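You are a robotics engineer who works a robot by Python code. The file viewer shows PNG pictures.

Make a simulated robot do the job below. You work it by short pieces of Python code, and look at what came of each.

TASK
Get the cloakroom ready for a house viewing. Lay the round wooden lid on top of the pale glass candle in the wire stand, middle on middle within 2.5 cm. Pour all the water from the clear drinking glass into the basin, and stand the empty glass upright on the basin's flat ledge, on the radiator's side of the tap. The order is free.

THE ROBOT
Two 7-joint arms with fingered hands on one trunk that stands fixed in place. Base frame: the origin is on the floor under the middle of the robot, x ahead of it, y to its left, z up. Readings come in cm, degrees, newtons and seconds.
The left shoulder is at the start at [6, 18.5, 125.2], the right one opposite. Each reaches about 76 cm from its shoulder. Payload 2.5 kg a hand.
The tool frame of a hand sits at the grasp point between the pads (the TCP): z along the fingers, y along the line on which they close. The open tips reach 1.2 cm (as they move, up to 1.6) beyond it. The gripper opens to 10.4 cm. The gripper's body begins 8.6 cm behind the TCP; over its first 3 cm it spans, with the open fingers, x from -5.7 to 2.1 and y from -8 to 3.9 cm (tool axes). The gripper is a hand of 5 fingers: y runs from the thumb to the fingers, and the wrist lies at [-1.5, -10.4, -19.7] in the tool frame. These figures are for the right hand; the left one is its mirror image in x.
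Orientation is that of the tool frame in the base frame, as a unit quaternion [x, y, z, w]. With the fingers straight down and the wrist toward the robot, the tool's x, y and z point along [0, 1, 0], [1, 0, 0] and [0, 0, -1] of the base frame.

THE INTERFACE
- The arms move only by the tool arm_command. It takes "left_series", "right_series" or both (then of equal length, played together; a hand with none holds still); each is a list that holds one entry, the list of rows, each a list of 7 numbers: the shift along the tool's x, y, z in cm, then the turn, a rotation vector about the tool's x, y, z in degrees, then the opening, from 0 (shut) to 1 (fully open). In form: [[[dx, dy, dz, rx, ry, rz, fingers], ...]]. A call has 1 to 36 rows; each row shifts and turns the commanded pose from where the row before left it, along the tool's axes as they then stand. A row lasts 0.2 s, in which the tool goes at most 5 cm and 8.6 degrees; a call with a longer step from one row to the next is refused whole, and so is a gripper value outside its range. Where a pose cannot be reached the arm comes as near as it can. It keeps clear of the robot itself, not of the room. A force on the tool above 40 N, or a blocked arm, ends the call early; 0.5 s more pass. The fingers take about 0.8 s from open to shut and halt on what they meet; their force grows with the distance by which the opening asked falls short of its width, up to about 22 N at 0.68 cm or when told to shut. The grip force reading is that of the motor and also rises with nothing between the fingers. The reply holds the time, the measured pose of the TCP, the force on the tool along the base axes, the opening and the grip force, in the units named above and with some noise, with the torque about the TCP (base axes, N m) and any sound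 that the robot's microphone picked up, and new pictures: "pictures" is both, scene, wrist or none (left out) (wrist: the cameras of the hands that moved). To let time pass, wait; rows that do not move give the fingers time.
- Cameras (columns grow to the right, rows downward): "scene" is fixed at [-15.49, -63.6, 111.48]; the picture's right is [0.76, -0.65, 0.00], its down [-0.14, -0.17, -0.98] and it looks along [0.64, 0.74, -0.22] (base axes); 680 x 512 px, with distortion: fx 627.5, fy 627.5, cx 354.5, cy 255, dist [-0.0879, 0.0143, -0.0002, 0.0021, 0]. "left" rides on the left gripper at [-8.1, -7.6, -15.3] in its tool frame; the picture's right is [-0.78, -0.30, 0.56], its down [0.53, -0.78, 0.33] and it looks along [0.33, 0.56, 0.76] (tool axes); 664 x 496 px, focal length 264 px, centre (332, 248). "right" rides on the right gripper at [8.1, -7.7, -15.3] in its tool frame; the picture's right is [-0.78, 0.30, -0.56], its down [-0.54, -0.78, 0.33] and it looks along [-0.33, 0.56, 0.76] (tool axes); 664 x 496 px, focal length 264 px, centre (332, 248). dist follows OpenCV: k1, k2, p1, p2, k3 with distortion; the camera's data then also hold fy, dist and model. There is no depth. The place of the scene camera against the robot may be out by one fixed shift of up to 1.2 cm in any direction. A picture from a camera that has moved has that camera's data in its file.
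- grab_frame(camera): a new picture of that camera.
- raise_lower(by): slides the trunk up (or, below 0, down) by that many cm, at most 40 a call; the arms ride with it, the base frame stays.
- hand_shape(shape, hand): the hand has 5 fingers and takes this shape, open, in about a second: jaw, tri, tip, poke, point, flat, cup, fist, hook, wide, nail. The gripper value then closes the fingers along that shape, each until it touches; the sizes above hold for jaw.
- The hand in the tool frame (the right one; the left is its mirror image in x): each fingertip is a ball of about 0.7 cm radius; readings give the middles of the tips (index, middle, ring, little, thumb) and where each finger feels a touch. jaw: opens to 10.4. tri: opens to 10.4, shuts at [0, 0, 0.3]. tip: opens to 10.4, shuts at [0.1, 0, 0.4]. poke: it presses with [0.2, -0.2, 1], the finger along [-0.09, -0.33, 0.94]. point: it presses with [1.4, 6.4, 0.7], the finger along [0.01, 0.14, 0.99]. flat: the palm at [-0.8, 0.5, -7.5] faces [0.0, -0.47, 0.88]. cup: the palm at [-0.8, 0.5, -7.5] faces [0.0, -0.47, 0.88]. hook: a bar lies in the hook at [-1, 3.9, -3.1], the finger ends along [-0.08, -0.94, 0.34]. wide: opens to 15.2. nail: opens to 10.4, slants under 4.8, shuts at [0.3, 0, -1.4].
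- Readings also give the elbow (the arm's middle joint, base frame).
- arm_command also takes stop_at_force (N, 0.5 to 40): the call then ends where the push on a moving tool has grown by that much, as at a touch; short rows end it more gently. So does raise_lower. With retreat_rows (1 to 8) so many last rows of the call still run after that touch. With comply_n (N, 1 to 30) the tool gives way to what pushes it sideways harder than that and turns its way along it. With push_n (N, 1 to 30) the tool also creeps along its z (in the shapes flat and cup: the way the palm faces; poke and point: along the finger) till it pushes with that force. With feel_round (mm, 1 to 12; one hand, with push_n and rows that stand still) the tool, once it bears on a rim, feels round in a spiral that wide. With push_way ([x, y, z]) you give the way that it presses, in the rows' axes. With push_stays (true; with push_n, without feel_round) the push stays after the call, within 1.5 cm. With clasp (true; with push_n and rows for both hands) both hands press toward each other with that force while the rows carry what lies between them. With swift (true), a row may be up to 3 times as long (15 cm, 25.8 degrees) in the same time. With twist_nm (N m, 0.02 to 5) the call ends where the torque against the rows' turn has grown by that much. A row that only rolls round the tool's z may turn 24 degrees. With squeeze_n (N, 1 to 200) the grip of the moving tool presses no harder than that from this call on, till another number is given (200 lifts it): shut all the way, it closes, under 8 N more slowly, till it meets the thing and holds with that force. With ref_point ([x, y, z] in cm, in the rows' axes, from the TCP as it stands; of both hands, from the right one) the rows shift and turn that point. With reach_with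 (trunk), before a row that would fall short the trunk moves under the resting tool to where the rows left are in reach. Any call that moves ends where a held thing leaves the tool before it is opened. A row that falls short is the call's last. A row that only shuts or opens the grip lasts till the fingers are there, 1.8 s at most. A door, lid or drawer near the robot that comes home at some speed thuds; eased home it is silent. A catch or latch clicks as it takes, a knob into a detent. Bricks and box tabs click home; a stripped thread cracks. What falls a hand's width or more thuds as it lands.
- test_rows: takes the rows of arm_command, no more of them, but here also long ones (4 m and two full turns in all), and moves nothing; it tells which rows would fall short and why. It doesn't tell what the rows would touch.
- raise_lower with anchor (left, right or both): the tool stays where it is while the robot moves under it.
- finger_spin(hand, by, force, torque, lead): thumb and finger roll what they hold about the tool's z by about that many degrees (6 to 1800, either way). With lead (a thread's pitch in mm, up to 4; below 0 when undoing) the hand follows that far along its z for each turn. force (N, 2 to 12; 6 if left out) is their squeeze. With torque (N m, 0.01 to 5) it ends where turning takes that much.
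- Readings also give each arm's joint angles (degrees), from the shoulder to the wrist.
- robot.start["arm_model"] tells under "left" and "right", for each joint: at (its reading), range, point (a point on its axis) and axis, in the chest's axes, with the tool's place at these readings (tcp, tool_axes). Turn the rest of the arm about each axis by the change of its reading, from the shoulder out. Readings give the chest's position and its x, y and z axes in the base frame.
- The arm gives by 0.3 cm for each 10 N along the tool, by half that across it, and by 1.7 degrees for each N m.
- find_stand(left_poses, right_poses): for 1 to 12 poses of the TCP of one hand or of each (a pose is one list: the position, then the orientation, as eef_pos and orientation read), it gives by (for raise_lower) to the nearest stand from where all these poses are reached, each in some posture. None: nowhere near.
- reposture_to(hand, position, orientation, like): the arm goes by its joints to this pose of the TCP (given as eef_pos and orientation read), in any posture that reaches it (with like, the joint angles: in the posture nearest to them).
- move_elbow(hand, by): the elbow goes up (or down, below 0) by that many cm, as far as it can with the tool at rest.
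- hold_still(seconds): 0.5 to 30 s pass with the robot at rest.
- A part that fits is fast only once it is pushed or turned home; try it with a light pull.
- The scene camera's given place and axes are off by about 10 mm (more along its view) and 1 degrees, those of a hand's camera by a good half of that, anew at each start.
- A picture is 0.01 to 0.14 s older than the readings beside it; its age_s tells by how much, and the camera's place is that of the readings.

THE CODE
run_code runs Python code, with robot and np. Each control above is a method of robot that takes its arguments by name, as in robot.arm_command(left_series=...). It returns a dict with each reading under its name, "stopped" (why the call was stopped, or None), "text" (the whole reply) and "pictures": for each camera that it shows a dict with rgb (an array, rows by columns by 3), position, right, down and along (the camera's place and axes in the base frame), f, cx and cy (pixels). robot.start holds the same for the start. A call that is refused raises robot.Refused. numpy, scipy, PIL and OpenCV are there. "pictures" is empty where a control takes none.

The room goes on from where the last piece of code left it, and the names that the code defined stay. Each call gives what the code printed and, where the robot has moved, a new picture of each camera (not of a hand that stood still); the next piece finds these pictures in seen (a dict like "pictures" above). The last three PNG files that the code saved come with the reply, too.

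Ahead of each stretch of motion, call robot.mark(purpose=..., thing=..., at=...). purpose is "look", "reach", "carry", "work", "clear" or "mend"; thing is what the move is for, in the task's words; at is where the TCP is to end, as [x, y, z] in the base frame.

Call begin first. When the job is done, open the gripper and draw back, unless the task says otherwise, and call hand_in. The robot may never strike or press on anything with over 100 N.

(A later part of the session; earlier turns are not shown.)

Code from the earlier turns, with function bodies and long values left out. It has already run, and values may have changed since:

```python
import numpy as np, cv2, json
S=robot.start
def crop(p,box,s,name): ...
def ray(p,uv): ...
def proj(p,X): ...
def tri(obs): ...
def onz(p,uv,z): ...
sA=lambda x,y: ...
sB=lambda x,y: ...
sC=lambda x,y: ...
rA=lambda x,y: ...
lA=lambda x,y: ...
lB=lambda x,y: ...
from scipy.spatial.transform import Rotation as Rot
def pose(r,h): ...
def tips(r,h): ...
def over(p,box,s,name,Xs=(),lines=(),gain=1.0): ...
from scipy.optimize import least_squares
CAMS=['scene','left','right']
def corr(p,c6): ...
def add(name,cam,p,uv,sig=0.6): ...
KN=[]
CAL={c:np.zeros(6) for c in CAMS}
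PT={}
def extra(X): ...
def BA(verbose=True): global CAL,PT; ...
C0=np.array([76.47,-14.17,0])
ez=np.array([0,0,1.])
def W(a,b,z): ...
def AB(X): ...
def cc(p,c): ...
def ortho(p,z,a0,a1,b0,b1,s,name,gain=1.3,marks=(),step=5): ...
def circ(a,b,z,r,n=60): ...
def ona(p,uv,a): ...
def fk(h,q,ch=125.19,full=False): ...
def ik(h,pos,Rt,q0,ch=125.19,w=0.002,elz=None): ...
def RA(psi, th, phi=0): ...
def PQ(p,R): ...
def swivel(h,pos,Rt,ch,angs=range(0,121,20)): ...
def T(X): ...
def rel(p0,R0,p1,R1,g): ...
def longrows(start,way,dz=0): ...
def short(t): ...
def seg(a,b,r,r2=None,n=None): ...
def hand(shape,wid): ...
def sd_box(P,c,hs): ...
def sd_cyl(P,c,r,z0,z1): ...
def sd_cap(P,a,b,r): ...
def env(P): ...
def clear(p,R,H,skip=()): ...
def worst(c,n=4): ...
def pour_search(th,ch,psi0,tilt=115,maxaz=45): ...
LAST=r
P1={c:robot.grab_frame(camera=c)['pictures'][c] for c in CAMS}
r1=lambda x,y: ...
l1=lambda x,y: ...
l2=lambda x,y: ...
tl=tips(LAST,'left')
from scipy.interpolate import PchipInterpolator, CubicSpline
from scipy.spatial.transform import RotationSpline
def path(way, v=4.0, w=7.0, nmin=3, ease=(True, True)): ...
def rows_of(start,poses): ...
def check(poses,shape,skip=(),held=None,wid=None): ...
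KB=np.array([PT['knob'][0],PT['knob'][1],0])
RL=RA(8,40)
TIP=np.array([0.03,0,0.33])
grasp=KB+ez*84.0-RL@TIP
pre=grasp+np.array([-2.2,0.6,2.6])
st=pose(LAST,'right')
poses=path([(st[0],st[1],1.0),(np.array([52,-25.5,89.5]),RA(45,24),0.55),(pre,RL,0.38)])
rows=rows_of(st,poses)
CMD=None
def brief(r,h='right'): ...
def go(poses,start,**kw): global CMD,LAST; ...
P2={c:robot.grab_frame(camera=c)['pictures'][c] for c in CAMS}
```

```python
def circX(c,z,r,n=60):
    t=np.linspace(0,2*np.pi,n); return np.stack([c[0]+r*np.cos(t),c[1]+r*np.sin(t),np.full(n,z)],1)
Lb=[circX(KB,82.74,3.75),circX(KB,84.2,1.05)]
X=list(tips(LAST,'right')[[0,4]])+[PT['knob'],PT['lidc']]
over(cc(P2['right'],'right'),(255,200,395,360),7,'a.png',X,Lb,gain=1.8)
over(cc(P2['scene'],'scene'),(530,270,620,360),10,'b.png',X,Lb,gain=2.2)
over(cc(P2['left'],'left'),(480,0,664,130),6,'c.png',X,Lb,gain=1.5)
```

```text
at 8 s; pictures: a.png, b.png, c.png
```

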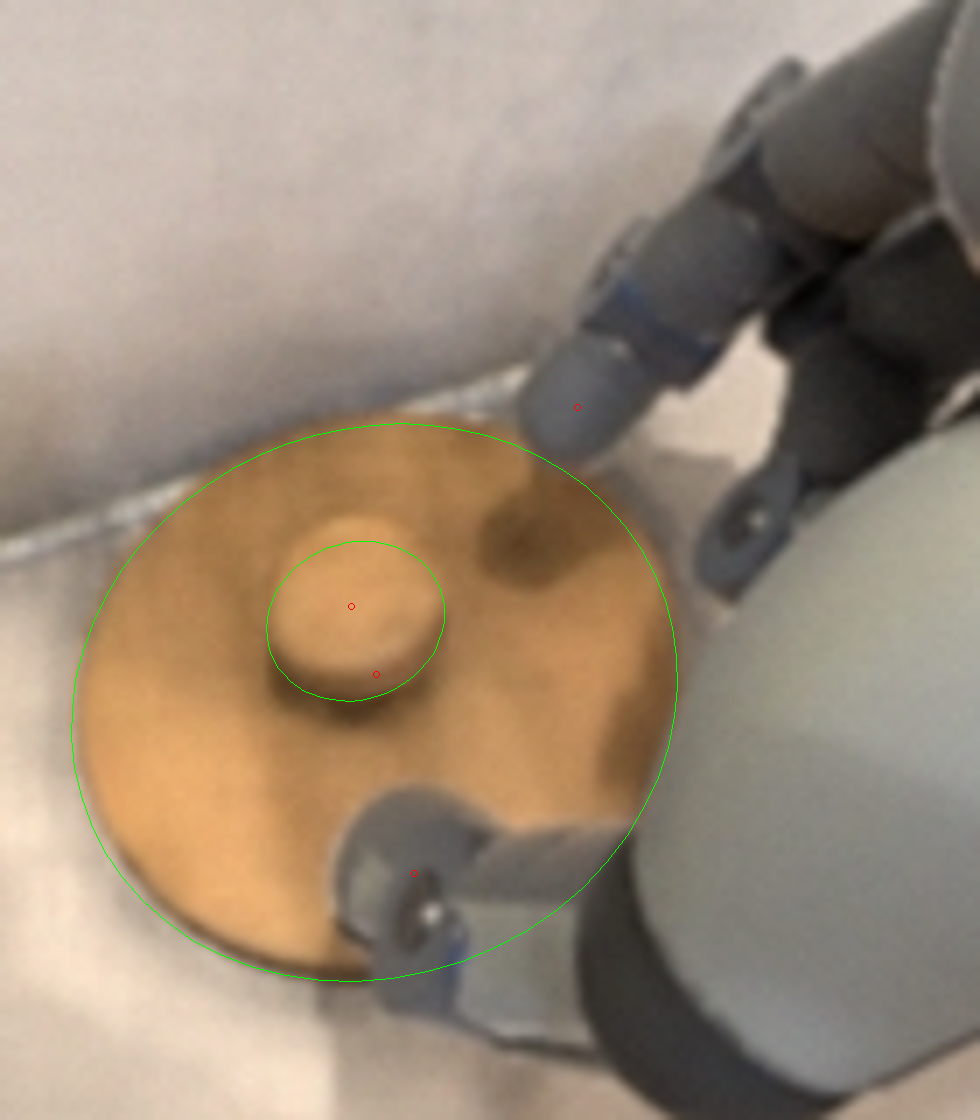

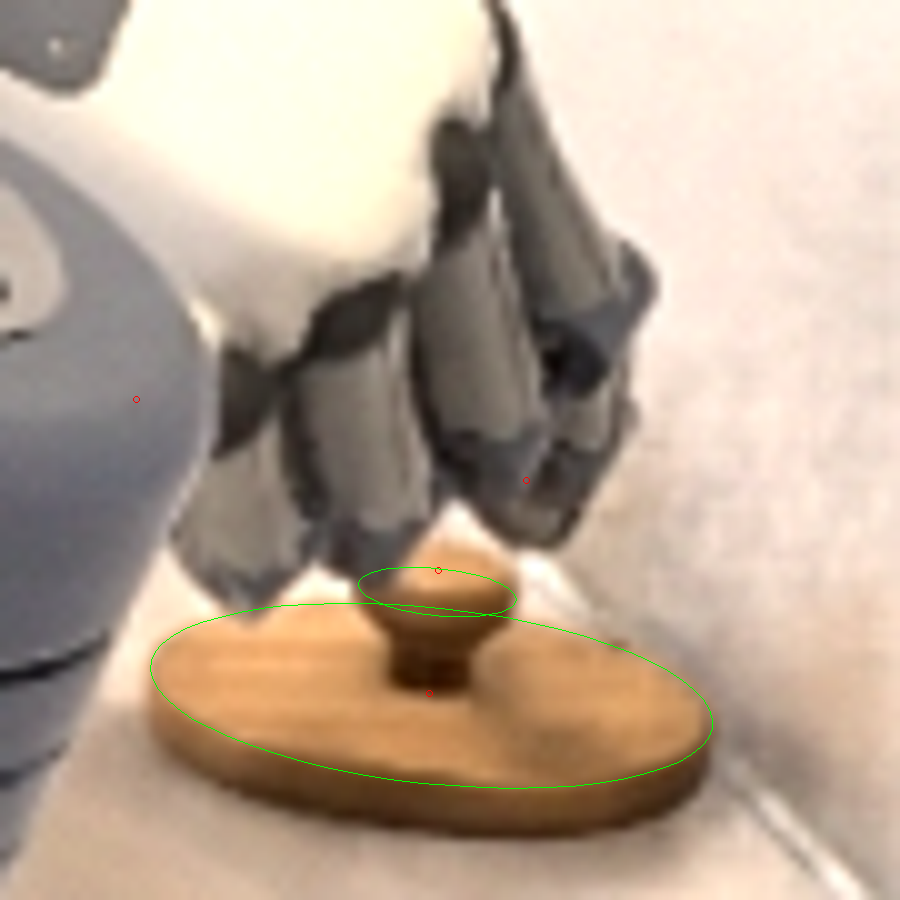

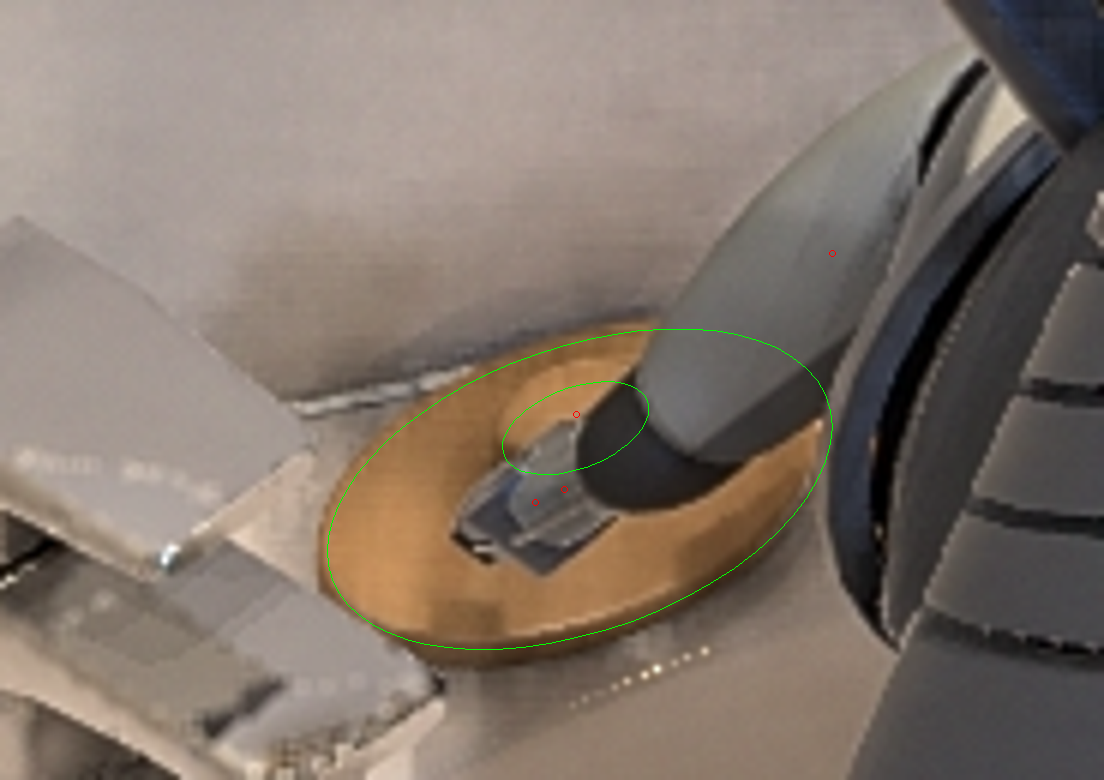

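```python
add('knob','right',P2['right'],(255+352/7,200+590/7),1.0); add('lidc','right',P2['right'],(255+377/7,200+664/7),1.0)
tr=tips(LAST,'right')
KN.append(('right',P2['right'],tr[0],np.array([255+575/7,200+405/7]),1.0)); KN.append(('right',P2['right'],tr[4],np.array([255+415/7,200+866/7]),1.5))
BA(False); print({k:PT[k].round(2) for k in('knob','lidc','wick','drain','corner')})
KB=np.array([*(PT['knob'][:2]+PT['lidc'][:2])/2,0])
TIP=np.array([-0.03,0.05,0.27])
grasp=KB+ez*(PT['lidc'][2]+1.28)-RL@TIP
print(grasp)
st=pose(LAST,'right')
poses=path([(st[0],st[1],0.38),(grasp,RL,0.38)],v=1.2)
print(len(poses),check(poses,'tip'))
poses+=[(grasp,RL,0.0)]
robot.mark(purpose="reach",thing="round wooden lid",at=[float(x) for x in grasp])
r=go(poses,st,squeeze_n=12)
P3={c:robot.grab_frame(camera=c)['pictures'][c] for c in CAMS}
X=list(tips(LAST,'right')[[0,4]]); Lb=[circX(KB,82.8,3.75),circX(KB,84.2,1.05)]
over(cc(P3['right'],'right'),(255,200,395,370),6,'a.png',X,Lb,gain=1.8)
over(cc(P3['scene'],'scene'),(530,280,620,370),9,'b.png',X,Lb,gain=2.2)
```

```text
{'knob': array([ 61.29, -24.  ,  84.53]), 'lidc': array([ 61.26, -24.02,  82.75]), 'wick': array([33.96, 12.84, 61.45]), 'drain': array([ 46.41, -15.88,  73.52]), 'corner': array([ 76.51, -14.2 ,  82.21])}
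[ 61.11495745 -23.98366393  84.25553309]
6 [('wallR', (1.0, 'index', 5)), ('basin', (1.3, 'thumb', 5)), ('tap', (2.2, 'thumb', 0)), ('lever', (2.8, 'thumb', 0)), ('glass', (7.5, 'palm', 5))]
stopped: None | t 11.0 | pos [ 61.18 -23.98  84.19] ab [17.75  3.87 84.19] | F [-1.0, 0.5, 1.3] T [0.07, 0.01, 0.02] | w 1.81 gf 12.2
 q [77.6, 39.5, -78.0, 90.5, -152.0, 93.2, -37.9] el [27.77, -33.96, 96.65] chest [-0.14, -0.01, 101.14] tips [[0.0, 1.42, 0.35], [-0.97, -0.37, -4.68], [-2.48, -0.63, -5.6], [-3.68, -0.82, -6.17], [0.03, -1.94, 0.3]]
  right_touch : [[0.16, 1.04, 0.31], None, None, None, [-0.17, -1.78, 0.59]]
  right joints allow a turn about the tool's z of : [280.0, -30.0]
 off cmd [ 0.07  0.   -0.07] [ 0.1 -0.3  0.1]
at 11 s; pictures: scene, right, a.png, b.png
```

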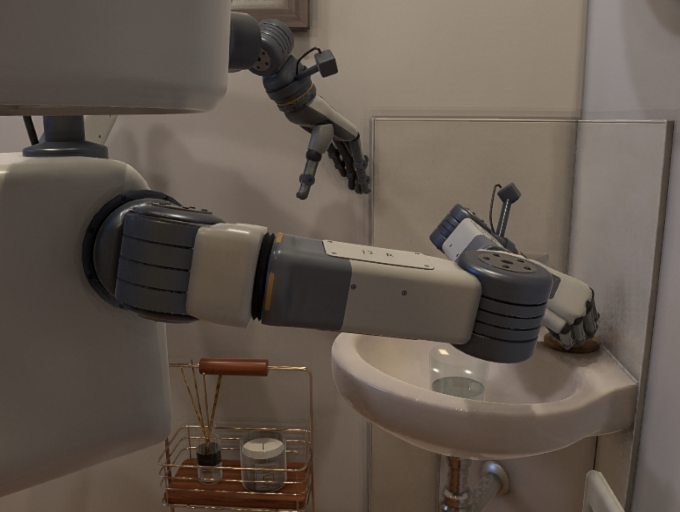

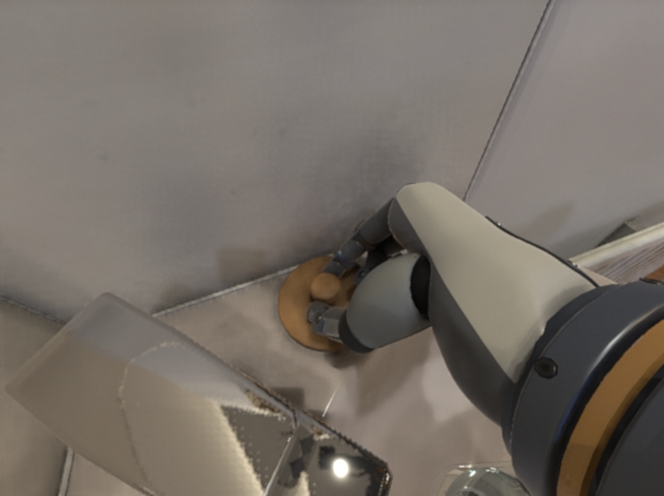

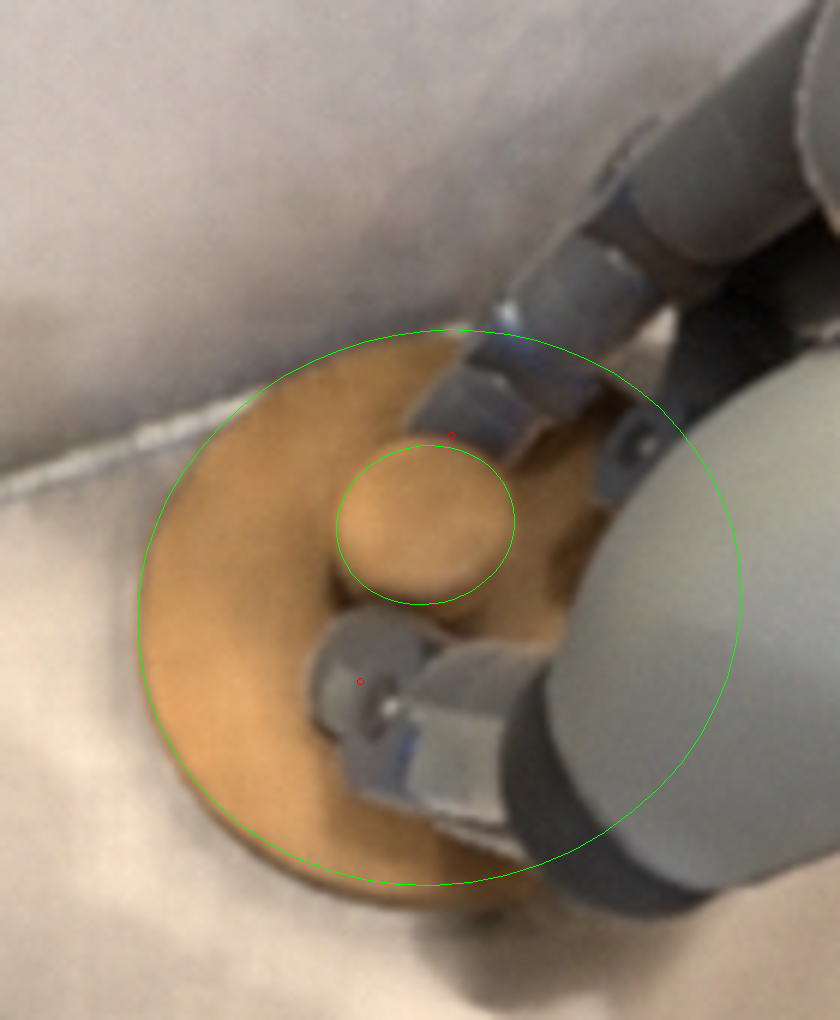

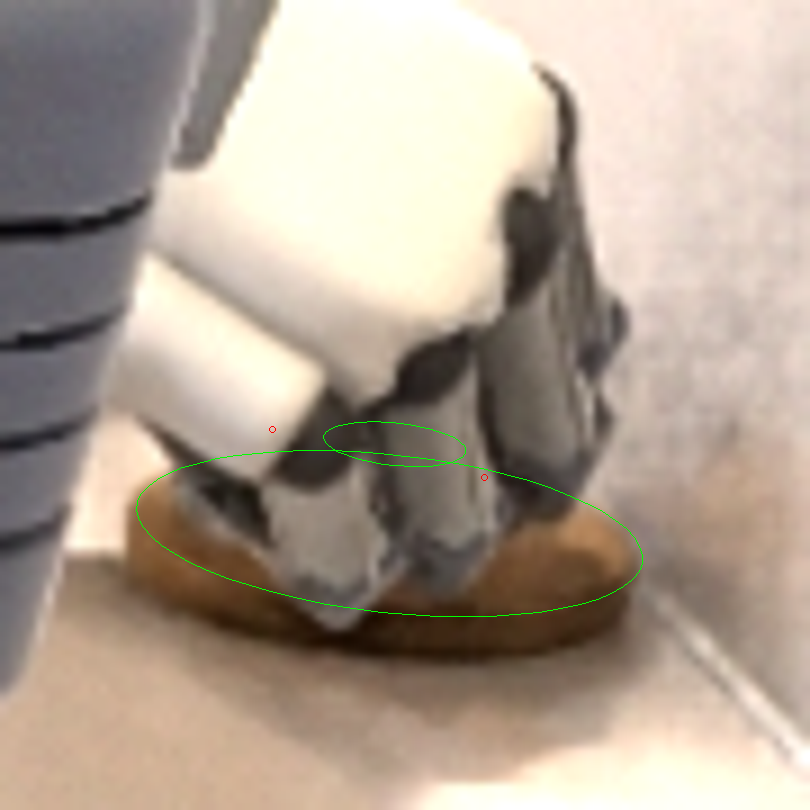

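```python
st=pose(LAST,'right')
LIDT=st[1].T@(np.array([61.25,-23.9,81.95])-st[0]); GT=st[1].T@ez
print(LIDT,GT)
t=np.linspace(0,2*np.pi,24,endpoint=False)
lidS=np.array([np.r_[LIDT+st[1].T@np.array([3.35*np.cos(a),3.35*np.sin(a),0.4]),0.42] for a in t])
CAN=AB(PT['wick']); print(CAN,AB(PT['handleR']),AB(PT['handleL']))
_env=env
def env(P):
    E=_env(P); E2=_env(P-W(0.3,0.25,0.1)+C0)
    for k in('handle','basket','reeds','candle'): E[k]=E2[k]
    return E
way=[(CMD[0],RL,0),(W(18.6,5.0,87),RA(9,40),0),(W(23.5,14,89),RA(17,40),0),(W(20,28,88.5),RA(28,40),0),(W(16.8,42.5,86),RA(42,40),0),(W(17.3,48,78),RA(52,40),0),(W(16.6,48.9,72.5),RA(58,40),0),(W(14.3,49.1,68.8),RA(62,40),0)]
poses=path(way,v=3.2,w=6)
print(len(poses),check(poses[2:],'tip',held=lidS,wid=1.9))
print(np.round([AB(p) for p,_,_ in poses],1))
print(robot.test_rows(right_series=[rows_of(CMD[:2],poses)])['text'])
```

```text
[-1.38940571 -0.06622423  1.75899577] [ 0.64764817 -0.00139282 -0.76193826]
[10.95432175 49.15729238 61.45413527] [10.62332192 48.03742296 74.90378552] [10.5972411  58.60038272 74.87810023]
23 [('handle', (1.7, 'held', 15)), ('tap', (2.3, 'held', 1)), ('basin', (2.9, 'held', 12)), ('wallR', (3.7, 'held', 0)), ('candle', (3.9, 'held', 20))]
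[[18.   4.2 85.3]
 [18.7  5.1 87.2]
 [20.3  7.3 88.7]
 [21.9 10.  89.1]
 [23.2 12.9 89.1]
 [23.8 15.9 88.9]
 [23.5 19.1 88.7]
 [22.5 22.1 88.6]
 [21.3 25.  88.5]
 [20.1 27.9 88.5]
 [19.  30.8 88.5]
 [18.1 33.8 88.4]
 [17.4 36.9 88.1]
 [17.  39.9 87.3]
 [16.8 42.7 85.9]
 [16.9 45.  83.7]
 [17.1 46.7 81.1]
 [17.3 47.9 78.2]
 [17.2 48.6 75.1]
 [16.4 48.9 72.1]
 [15.3 49.  70.2]
 [14.6 49.1 69.2]
 [14.3 49.1 68.8]]
every row is in reach
right fingertips at the last pose, as now bent (base frame): [[33.1, 10.1, 68.4], [29.7, 7.4, 71.7], [28.6, 6.0, 71.3], [27.9, 4.9, 71.1], [30.2, 11.6, 68.4]]
at 11 s; pictures: scene
```

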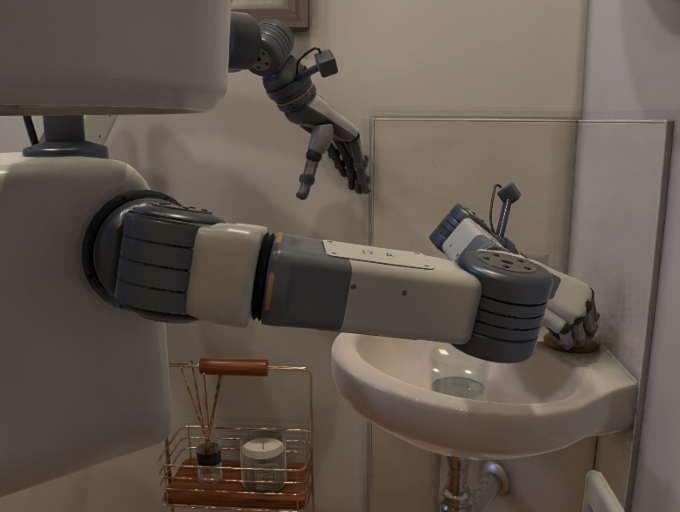

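```python
def spheres(p,R,H,mirror=False):
    Sg=np.vstack(list(H.values())).copy()
    if mirror: Sg[:,0]*=-1
    return np.hstack([p+Sg[:,:3]@R.T,Sg[:,3:]])
def dist(A,B): return (np.linalg.norm(A[:,None,:3]-B[None,:,:3],axis=2)-A[:,None,3]-B[None,:,3]).min()
LH=spheres(*pose(LAST,'left'),hand('jaw',10.4),True)
way=[(CMD[0],RL,0),(W(18.6,5.0,87),RA(9,40),0),(W(23.5,14,89),RA(17,40),0),(W(20.5,28,88.5),RA(28,40),0),(W(17.3,42.5,86),RA(42,40),0),(W(18,48,78),RA(52,40),0),(W(17.2,48.9,72.3),RA(58,40),0),(W(14.5,49.1,68.6),RA(62,40),0)]
poses=path(way,v=3.2,w=6)
print(len(poses),check(poses[2:],'tip',held=lidS,wid=1.9))
print([round(dist(spheres(p,R,hand('tip',1.9)),LH),1) for p,R,g in poses])
print(robot.test_rows(right_series=[rows_of(CMD[:2],poses+[(W(10.95,49.15,66),RA(64,40),0),(W(10.95,49.15,64.5),RA(64,40),0)])])['text'])
q=np.array(LAST['right_joint angles'])
for p,R,g in poses[::2]:
    q,e=ik('right',p,R,q,101.3); P=fk('right',q,101.3,True)[2]
    arm=np.vstack([seg(P[1],P[3],5.3),seg(P[3],P[5],5,4.5)]); E=env(arm[:,:3])
    print(q.round(0),P[3].round(0),P[5].round(0),round(e,2),'basin',(E['basin']-arm[:,3]).min().round(1),'left',round(dist(arm,LH),1))
```

```text
23 [('tap', (2.3, 'held', 1)), ('handle', (2.3, 'held', 15)), ('basin', (2.9, 'held', 11)), ('wallR', (3.7, 'held', 0)), ('candle', (3.7, 'held', 20))]
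[np.float64(16.3), np.float64(15.2), np.float64(13.3), np.float64(12.4), np.float64(12.1), np.float64(12.0), np.float64(10.6), np.float64(8.9), np.float64(7.6), np.float64(6.7), np.float64(5.1), np.float64(4.3), np.float64(4.8), np.float64(6.3), np.float64(8.5), np.float64(10.8), np.float64(12.9), np.float64(14.9), np.float64(16.7), np.float64(18.1), np.float64(18.7), np.float64(19.1), np.float64(19.3)]
right hand would fall short: row 18, 19 (row 18: the arm would meet the robot's body; short by 1.6 cm and 2.0 degrees; another posture of the arm reaches the last pose; with reach_with the robot looks for a place from which the rows are in reach)
right fingertips at the last pose, as now bent (base frame): [[35.5, 12.5, 64.1], [32.1, 9.8, 67.4], [31.0, 8.3, 67.1], [30.4, 7.2, 66.8], [32.5, 13.9, 64.2]]
[  79.   40.  -78.   92. -151.   95.  -39.] [ 28. -34.  97.] [ 46. -16.  99.] 0.0 basin 11.3 left 16.8
[  81.   45.  -75.  105. -147.  101.  -40.] [ 26. -36.  99.] [ 41. -16. 103.] 0.0 basin 13.8 left 13.7
[  80.   52.  -74.  122. -144.  106.  -36.] [ 24. -39.  99.] [ 35. -15. 103.] 0.0 basin 14.9 left 12.6
[  79.   49.  -74.  134. -143.  113.  -30.] [ 25. -38.  98.] [ 30. -13. 103.] 0.0 basin 14.8 left 12.3
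[  92.   40.  -88.  138. -135.  115.  -16.] [ 28. -34. 102.] [ 26.  -8. 103.] 0.0 basin 16.3 left 11.9
[ 100.   27.  -95.  138. -127.  115.   -4.] [ 31. -29. 106.] [ 24.  -4. 103.] 0.0 basin 17.8 left 12.3
[ 103.   14.  -97.  137. -121.  115.    5.] [ 32. -23. 107.] [ 20.  -0. 102.] 0.0 basin 18.7 left 11.7
[ 102.    1. -100.  136. -122.  115.   12.] [ 32. -17. 107.] [ 17.   2. 100.] 0.0 basin 17.9 left 10.7
[  97.   -7. -110.  136. -131.  114.   17.] [ 32. -13. 104.] [14.  3. 95.] 0.0 basin 15.0 left 10.4
[  91.  -12. -124.  132. -143.  108.   20.] [ 32. -11. 101.] [13.  2. 89.] 0.0 basin 11.7 left 11.7
[  88.  -14. -133.  123. -152.   98.   18.] [ 32. -11.  99.] [15.  3. 84.] 0.0 basin 9.1 left 12.2
[  87.  -15. -135.  120. -154.   94.   17.] [ 32. -10.  99.] [16.  3. 83.] 0.0 basin 8.4 left 12.1
at 11 s; pictures: scene
```

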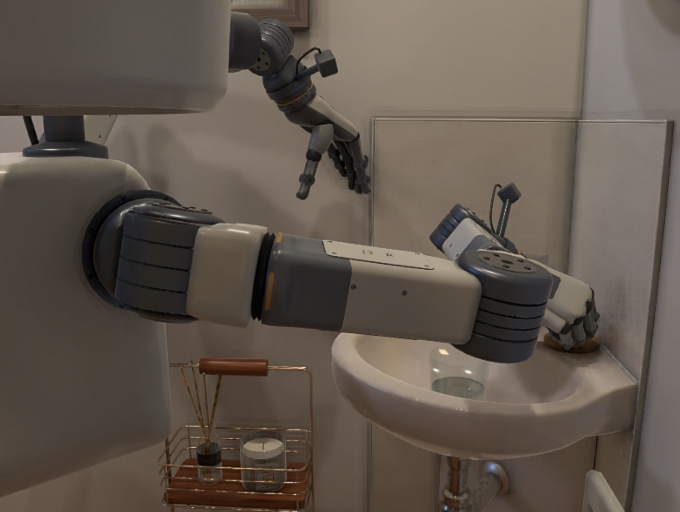

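```python
way=[(CMD[0],RL,0),(W(18.6,5.0,87),RA(9,40),0),(W(23.5,14,89),RA(17,39),0),(W(20.3,28,88.5),RA(28,36),0),(W(17.0,42.3,86),RA(44,33),0),(W(17.5,47.3,78),RA(56,33),0),(W(16.9,48.3,72.3),RA(61,36),0),(W(14.3,49.0,68.4),RA(63,40),0)]
poses=path(way,v=3.0,w=6)
print(len(poses),check(poses[2:],'tip',held=lidS,wid=1.9))
print(min(dist(spheres(p,R,hand('tip',1.9)),LH) for p,R,g in poses))
fin=[(W(10.95,49.15,66),RA(64,40),0),(W(10.95,49.15,64.5),RA(64,40),0)]
for dx in (0,-0.6,-1.2):
    print(dx,short(robot.test_rows(right_series=[rows_of(CMD[:2],[(p+np.array([dx*(i>5),0,0]),R,g) for i,(p,R,g) in enumerate(poses+fin)])])))
```

```text
25 [('handle', (2.0, 'held', 17)), ('tap', (2.1, 'held', 2)), ('basin', (2.6, 'held', 13)), ('wallR', (3.2, 'held', 0)), ('candle', (3.5, 'held', 22))]
2.696631107887324
0 ok
-0.6 ok
-1.2 ok
at 11 s; pictures: scene
```

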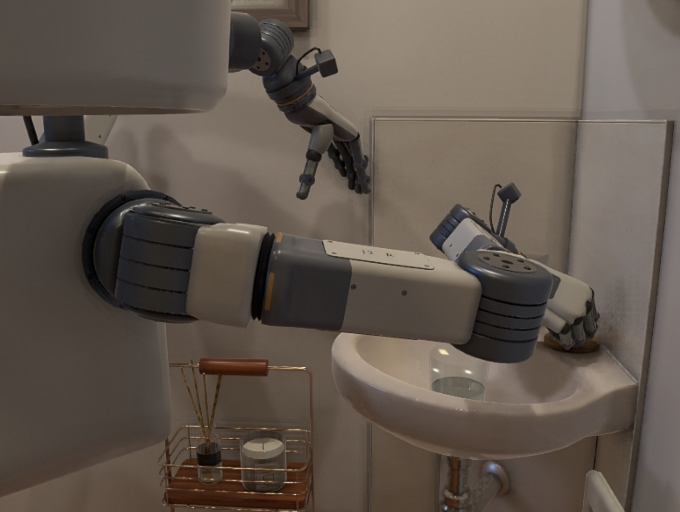

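```python
for (w3,w4) in [((20.5,28,88.3,30,40),(17.3,42.3,86,47,36)),((21,28,88.3,33,40),(17.5,42.3,86,48,36))]:
    way=[(CMD[0],RL,0),(W(18.6,5.0,87),RA(9,40),0),(W(24,14,88.8),RA(18,40),0),(W(*w3[:3]),RA(*w3[3:]),0),(W(*w4[:3]),RA(*w4[3:]),0),(W(17.6,47.3,78),RA(56,33),0),(W(16.9,48.3,72.3),RA(61,36),0),(W(14.3,49.0,68.4),RA(63,40),0)]
    poses=path(way,v=3.0,w=6)
    print(len(poses),check(poses[2:],'tip',held=lidS,wid=1.9),min(dist(spheres(p,R,hand('tip',1.9)),LH) for p,R,g in poses))
    for dx in (0,-0.8):
        print(dx,short(robot.test_rows(right_series=[rows_of(CMD[:2],[(p+np.array([dx*(i>5),0,0]),R,g) for i,(p,R,g) in enumerate(poses+fin)])])))
```

```text
25 [('handle', (2.1, 'held', 17)), ('tap', (2.5, 'held', 2)), ('basin', (2.6, 'held', 13)), ('wallR', (3.2, 'held', 0)), ('candle', (3.5, 'held', 22))] 4.574061446249525
0 ok
-0.8 ok
25 [('handle', (2.1, 'held', 17)), ('tap', (2.5, 'held', 2)), ('basin', (2.6, 'held', 13)), ('wallR', (3.2, 'held', 0)), ('candle', (3.5, 'held', 22))] 5.253291666863355
0 ok
-0.8 ok
at 11 s; pictures: scene
```

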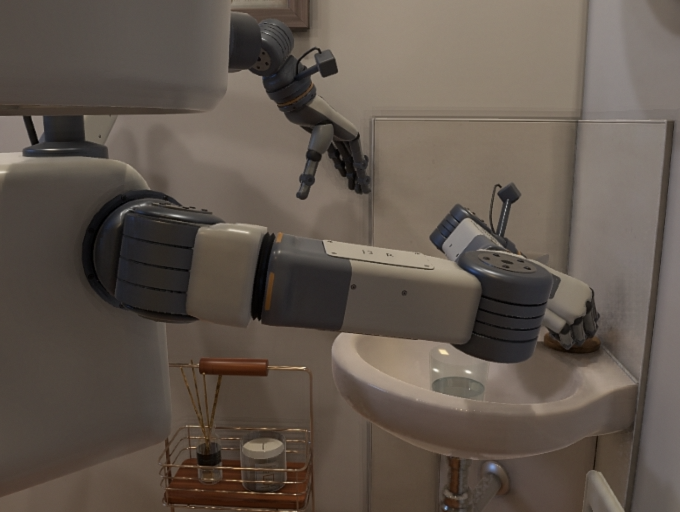

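```python
robot.mark(purpose="carry",thing="round wooden lid",at=[float(x) for x in W(10.95,49.15,64.8)])
r=go(poses,CMD[:2])
P4={c:robot.grab_frame(camera=c)['pictures'][c] for c in CAMS}
p,R=pose(LAST,'right')
def circT(p,R,c,g,r,n=60):
    u=np.cross(g,[0,1,0]); u/=np.linalg.norm(u); v=np.cross(g,u); t=np.linspace(0,2*np.pi,n)[:,None]
    return p+(c+r*(np.cos(t)*u+np.sin(t)*v))@R.T
Lb=[circT(p,R,LIDT+GT*0.85,GT,3.75),circT(p,R,LIDT,GT,3.75),circ(10.95,49.15,62.6,3.6),circ(10.95,49.15,61.3,3.3)]
over(cc(P4['right'],'right'),(180,180,420,420),4,'a.png',[],Lb,gain=1.8)
over(cc(P4['scene'],'scene'),(170,340,330,500),6,'b.png',[],Lb,gain=2.2)
over(cc(P4['left'],'left'),(400,350,560,496),6,'c.png',[],Lb,gain=1.5)
```

```text
stopped: None | t 16.5 | pos [31.79 10.35 68.41] ab [14.26 48.93 68.41] | F [-0.5, -0.9, -0.4] T [0.03, 0.0, 0.02] | w 1.3 gf 5.7
 q [77.7, -5.2, -128.9, 119.7, -164.1, 97.8, 4.1] el [32.1, -14.36, 93.98] chest [-0.14, -0.01, 101.16] tips [[0.1, 1.26, 0.43], [-0.9, -0.17, -5.78], [-2.52, -0.46, -6.49], [-3.68, -0.51, -7.05], [0.06, -1.58, 0.22]]
  right_touch : [[-0.02, 1.13, 0.53], None, None, None, [0.07, -1.09, 0.46]]
  right joints allow a turn about the tool's z of : [290.0, -10.0]
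 off cmd [ 0.08 -0.02  0.01] [ 0.3  0.1 -0. ]
at 17 s; pictures: scene, right, a.png, b.png, c.png
```

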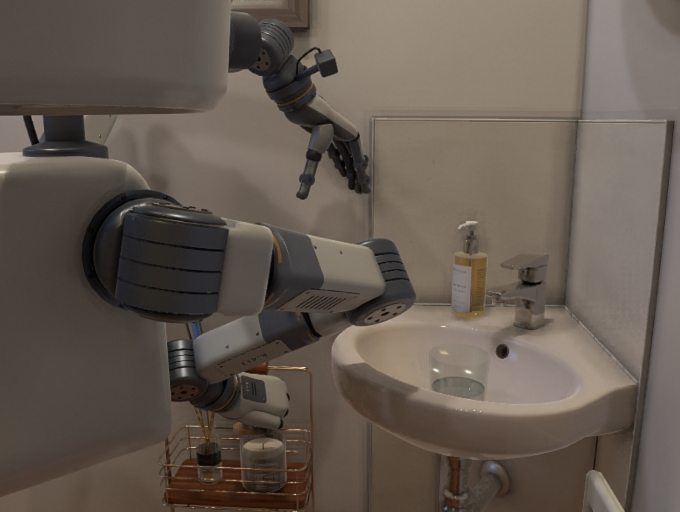

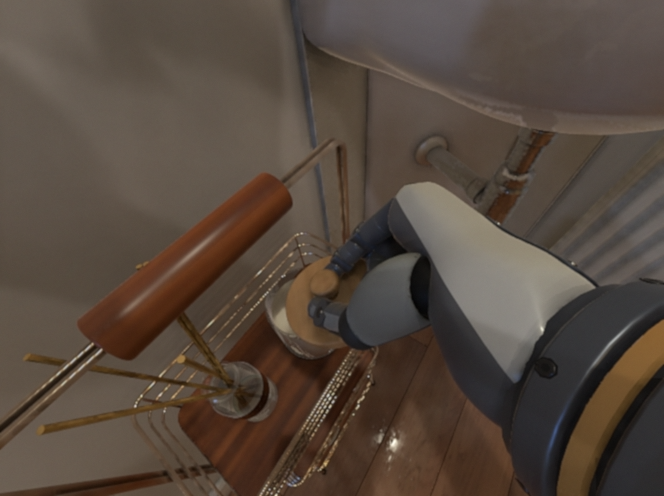

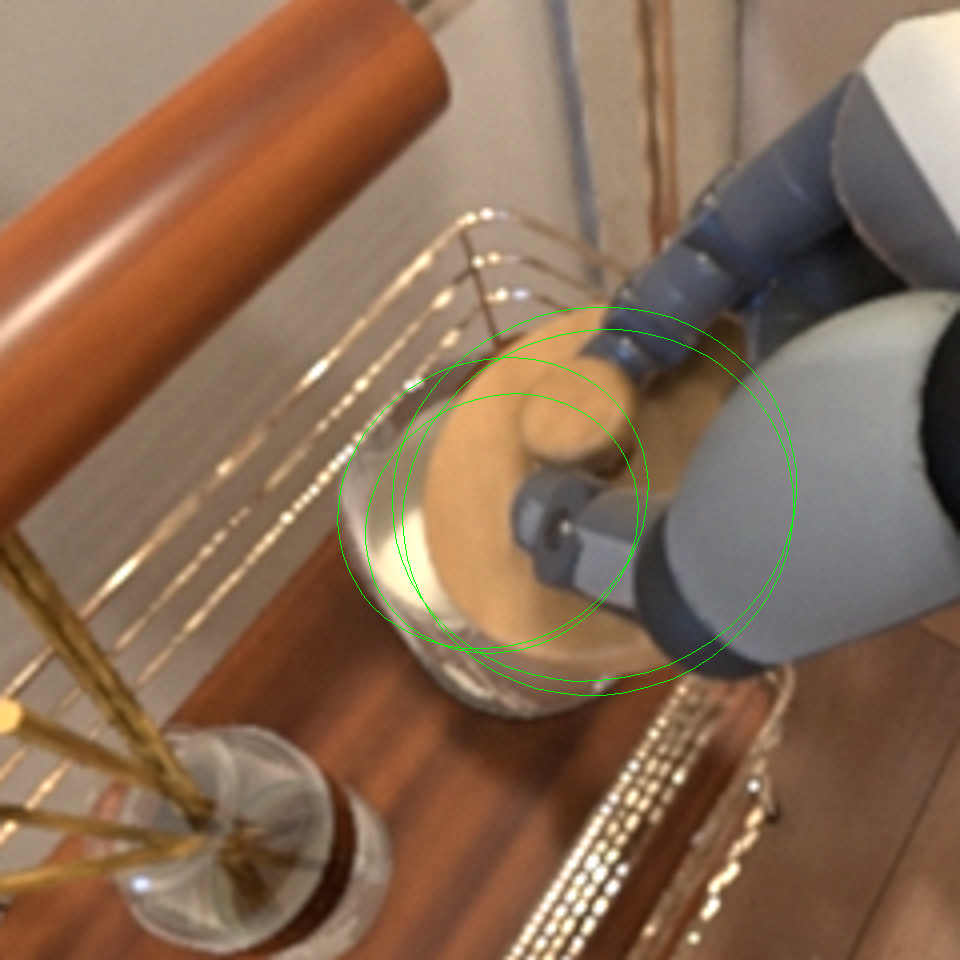

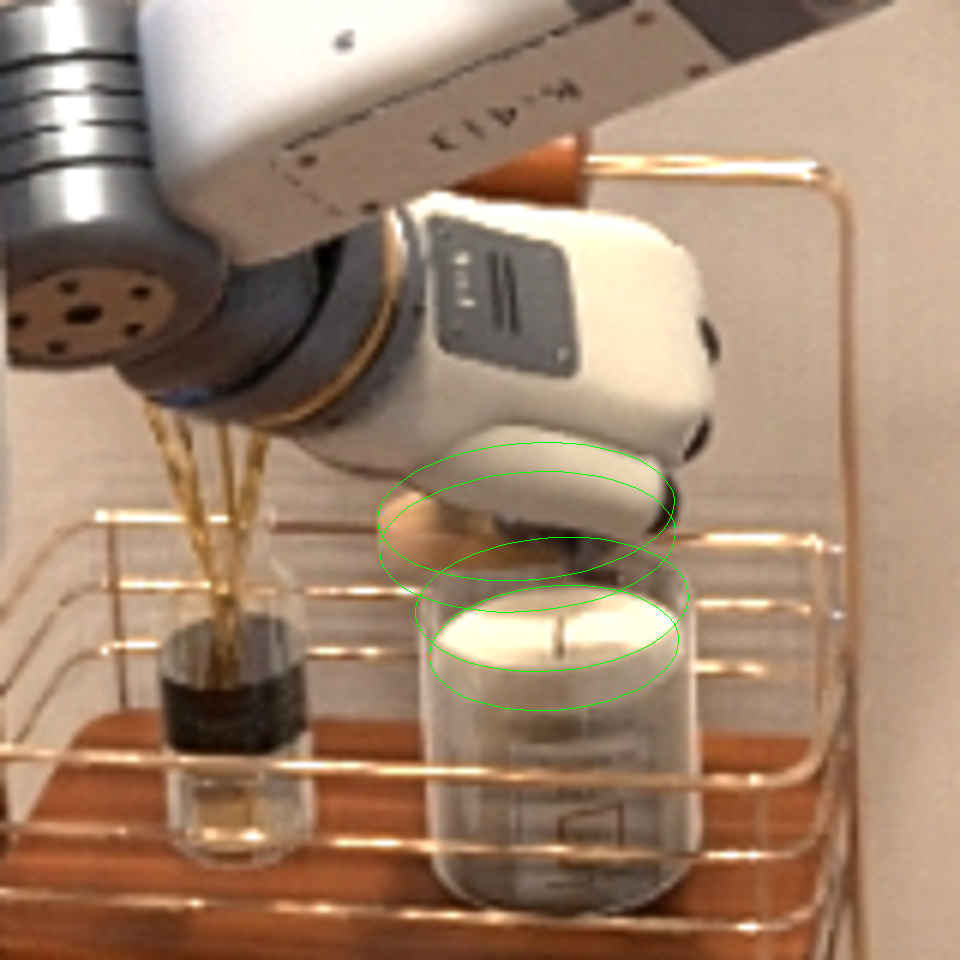

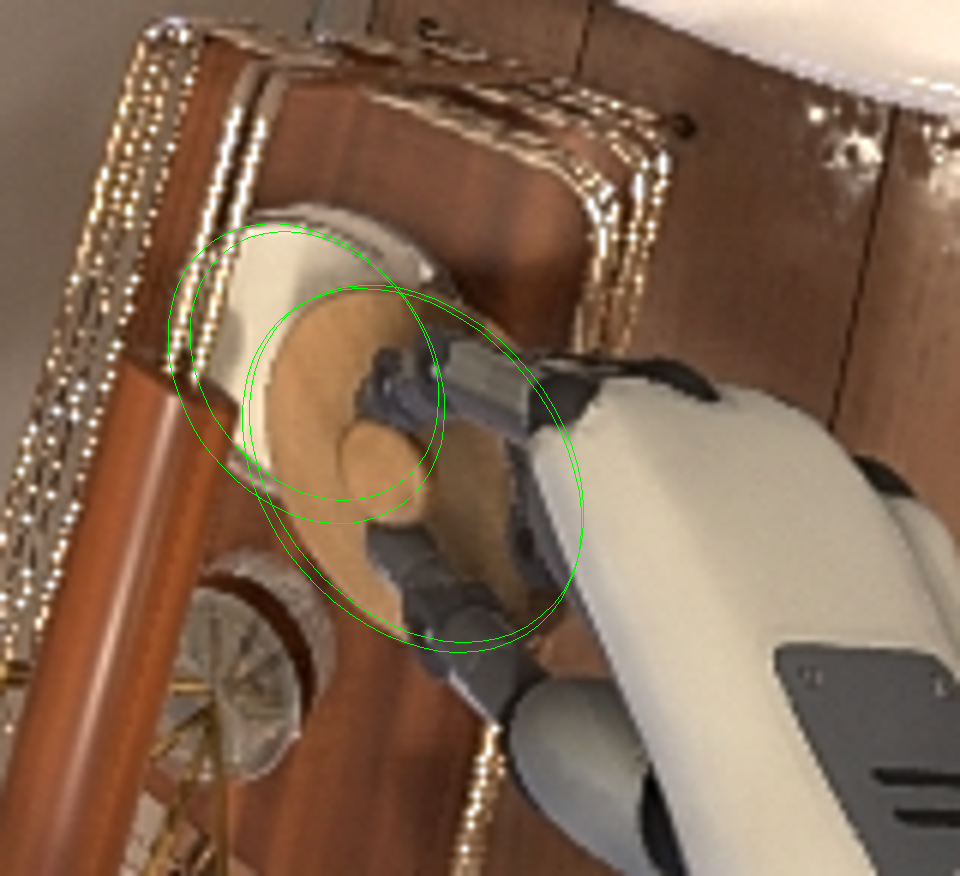

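```python
over(cc(P4['right'],'right'),(270,240,390,360),8,'a.png',gain=2.0)
over(cc(P4['scene'],'scene'),(220,400,300,460),12,'b.png',gain=2.6)
over(cc(P4['left'],'left'),(430,385,510,470),11,'c.png',gain=1.7)
```

```text
at 17 s; pictures: a.png, b.png, c.png
```

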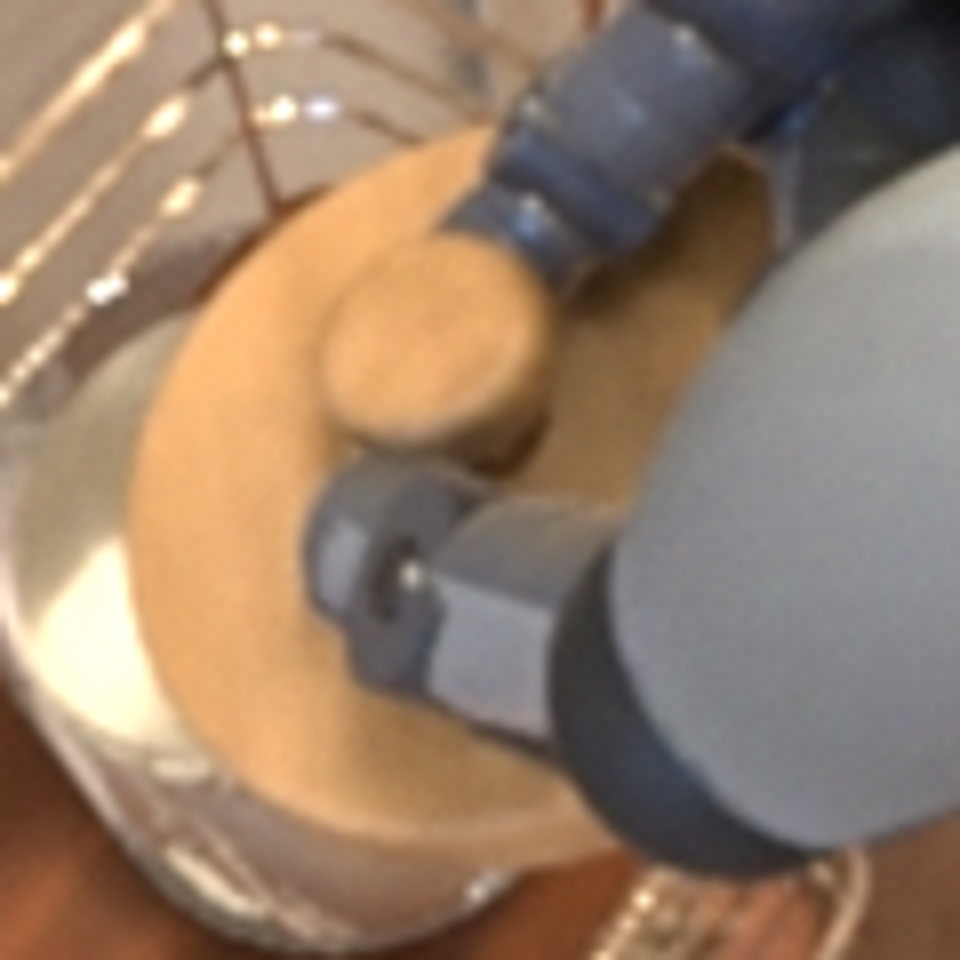

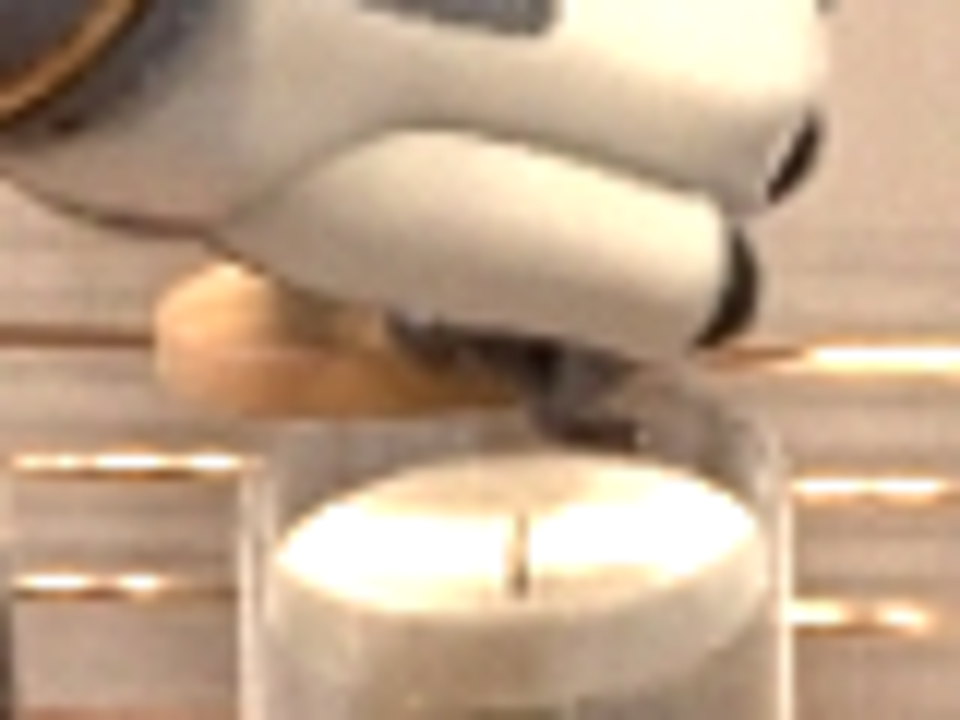

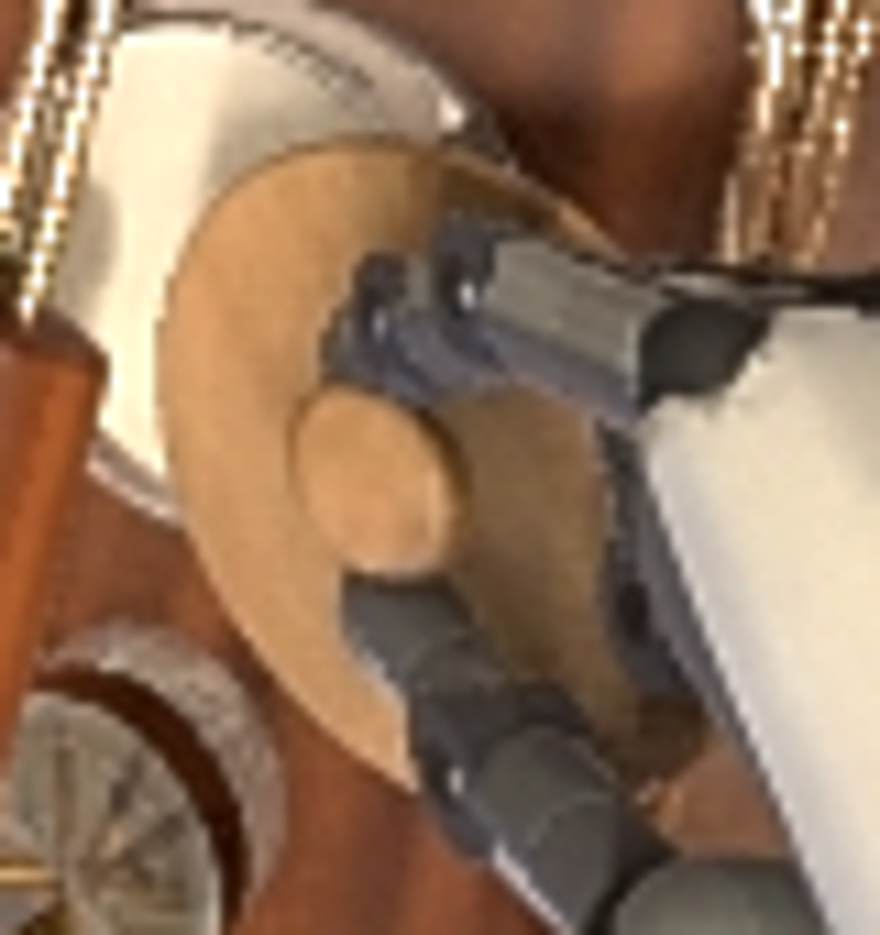

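```python
ra=lambda x,y:(270+x/8,240+y/8); sa=lambda x,y:(220+x/12,400+y/12); la=lambda x,y:(430+x/11,385+y/11)
pr4,ps4,pl4=cc(P4['right'],'right'),cc(P4['scene'],'scene'),cc(P4['left'],'left')
def circN(c,n,r,m=240):
    u=np.cross(n,[0,1,0]); u/=np.linalg.norm(u); v=np.cross(n,u); t=np.linspace(0,2*np.pi,m)[:,None]; return c+r*(np.cos(t)*u+np.sin(t)*v)
def pdist(uv,Q):
    A,B=Q[:-1],Q[1:]; t=np.clip(((uv-A)*(B-A)).sum(1)/((B-A)**2).sum(1),0,1); return np.linalg.norm(A+t[:,None]*(B-A)-uv,axis=1).min()
top=[(pr4,ra(*x)) for x in [(490,126),(400,155),(300,210),(205,300),(150,400),(128,510),(140,620),(185,720),(250,790),(340,830),(440,835),(540,812),(735,150)]]
top+=[(pl4,la(*x)) for x in [(360,143),(260,168),(195,230),(162,340),(170,470),(215,590),(300,710),(400,780),(640,782),(700,735),(470,170)]]
top+=[(ps4,sa(*x)) for x in [(156,315),(215,265),(250,355),(330,355)]]
bot=[(ps4,sa(*x)) for x in [(162,370),(240,415),(350,418),(480,405)]]+[(pr4,ra(*x)) for x in [(440,872),(540,868),(610,850)]]
kn=[(pr4,ra(432,338)),(pl4,la(372,482))]
def nrm(a,b): n=np.array([a,b,1.]); return n/np.linalg.norm(n)
def f(x):
    c=x[:3]; n=nrm(*x[3:5]); r=[]
    for cam,uv in top: r.append(pdist(np.array(uv),proj(cam,circN(c,n,3.72))))
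    for cam,uv in bot: r.append(pdist(np.array(uv),proj(cam,circN(c-n*0.85,n,3.72))))
    for cam,uv in kn: r+=list(proj(cam,c+n*1.7)[0]-uv)
    return r
s=least_squares(f,np.r_[p-ez*1.0,0.05,0.1],loss='soft_l1'); c=s.x[:3]; n=nrm(*s.x[3:5])
print(c,AB(c),n,np.degrees(np.arccos(n[2])),np.round(s.fun,1))
LT=R.T@(c-n*0.85-p); GN=R.T@n; print('tool',LT,GN,'theta',np.degrees(np.arctan2(GN[0],-GN[2])),'phi',np.degrees(np.arcsin(GN[1])))
rim=[(pr4,(180+x/4,180+y/4)) for x,y in[(335,505),(348,450),(400,398)]]+[(ps4,sa(*x)) for x in[(240,490),(790,450),(500,610)]]
Lb=[circN(c,n,3.72),circN(c-n*.85,n,3.72),circ(10.9,49.1,62.65,3.65)]
over(pr4,(250,240,390,370),7,'a.png',[c+n*1.7],Lb,gain=2.0)
over(ps4,(220,400,300,460),12,'b.png',[],Lb,gain=2.6)
```

```text
[31.79748436 10.11918233 67.44974382] [14.41319321 48.76328427 67.44974382] [0.1208107  0.21829737 0.96837546] 14.447774776193967 [ 0.3  0.2  0.3  0.6  0.3  0.5  1.   0.5  0.4  0.3  0.7  2.1  0.5  0.5
  0.7  0.6  0.8  0.3  0.1  0.7  0.5  0.3  0.4  0.4  1.6  0.   1.2  0.6
  1.2  0.7  0.1  0.6  0.6  0.7  0.8  0.2 -0.4 -0.2 -0.8]
tool [-1.46702823  0.11104733  1.09469287] [ 0.81543127  0.00481583 -0.57883387] theta 54.63096347182988 phi 0.2759278260183361
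at 17 s; pictures: a.png, b.png
```

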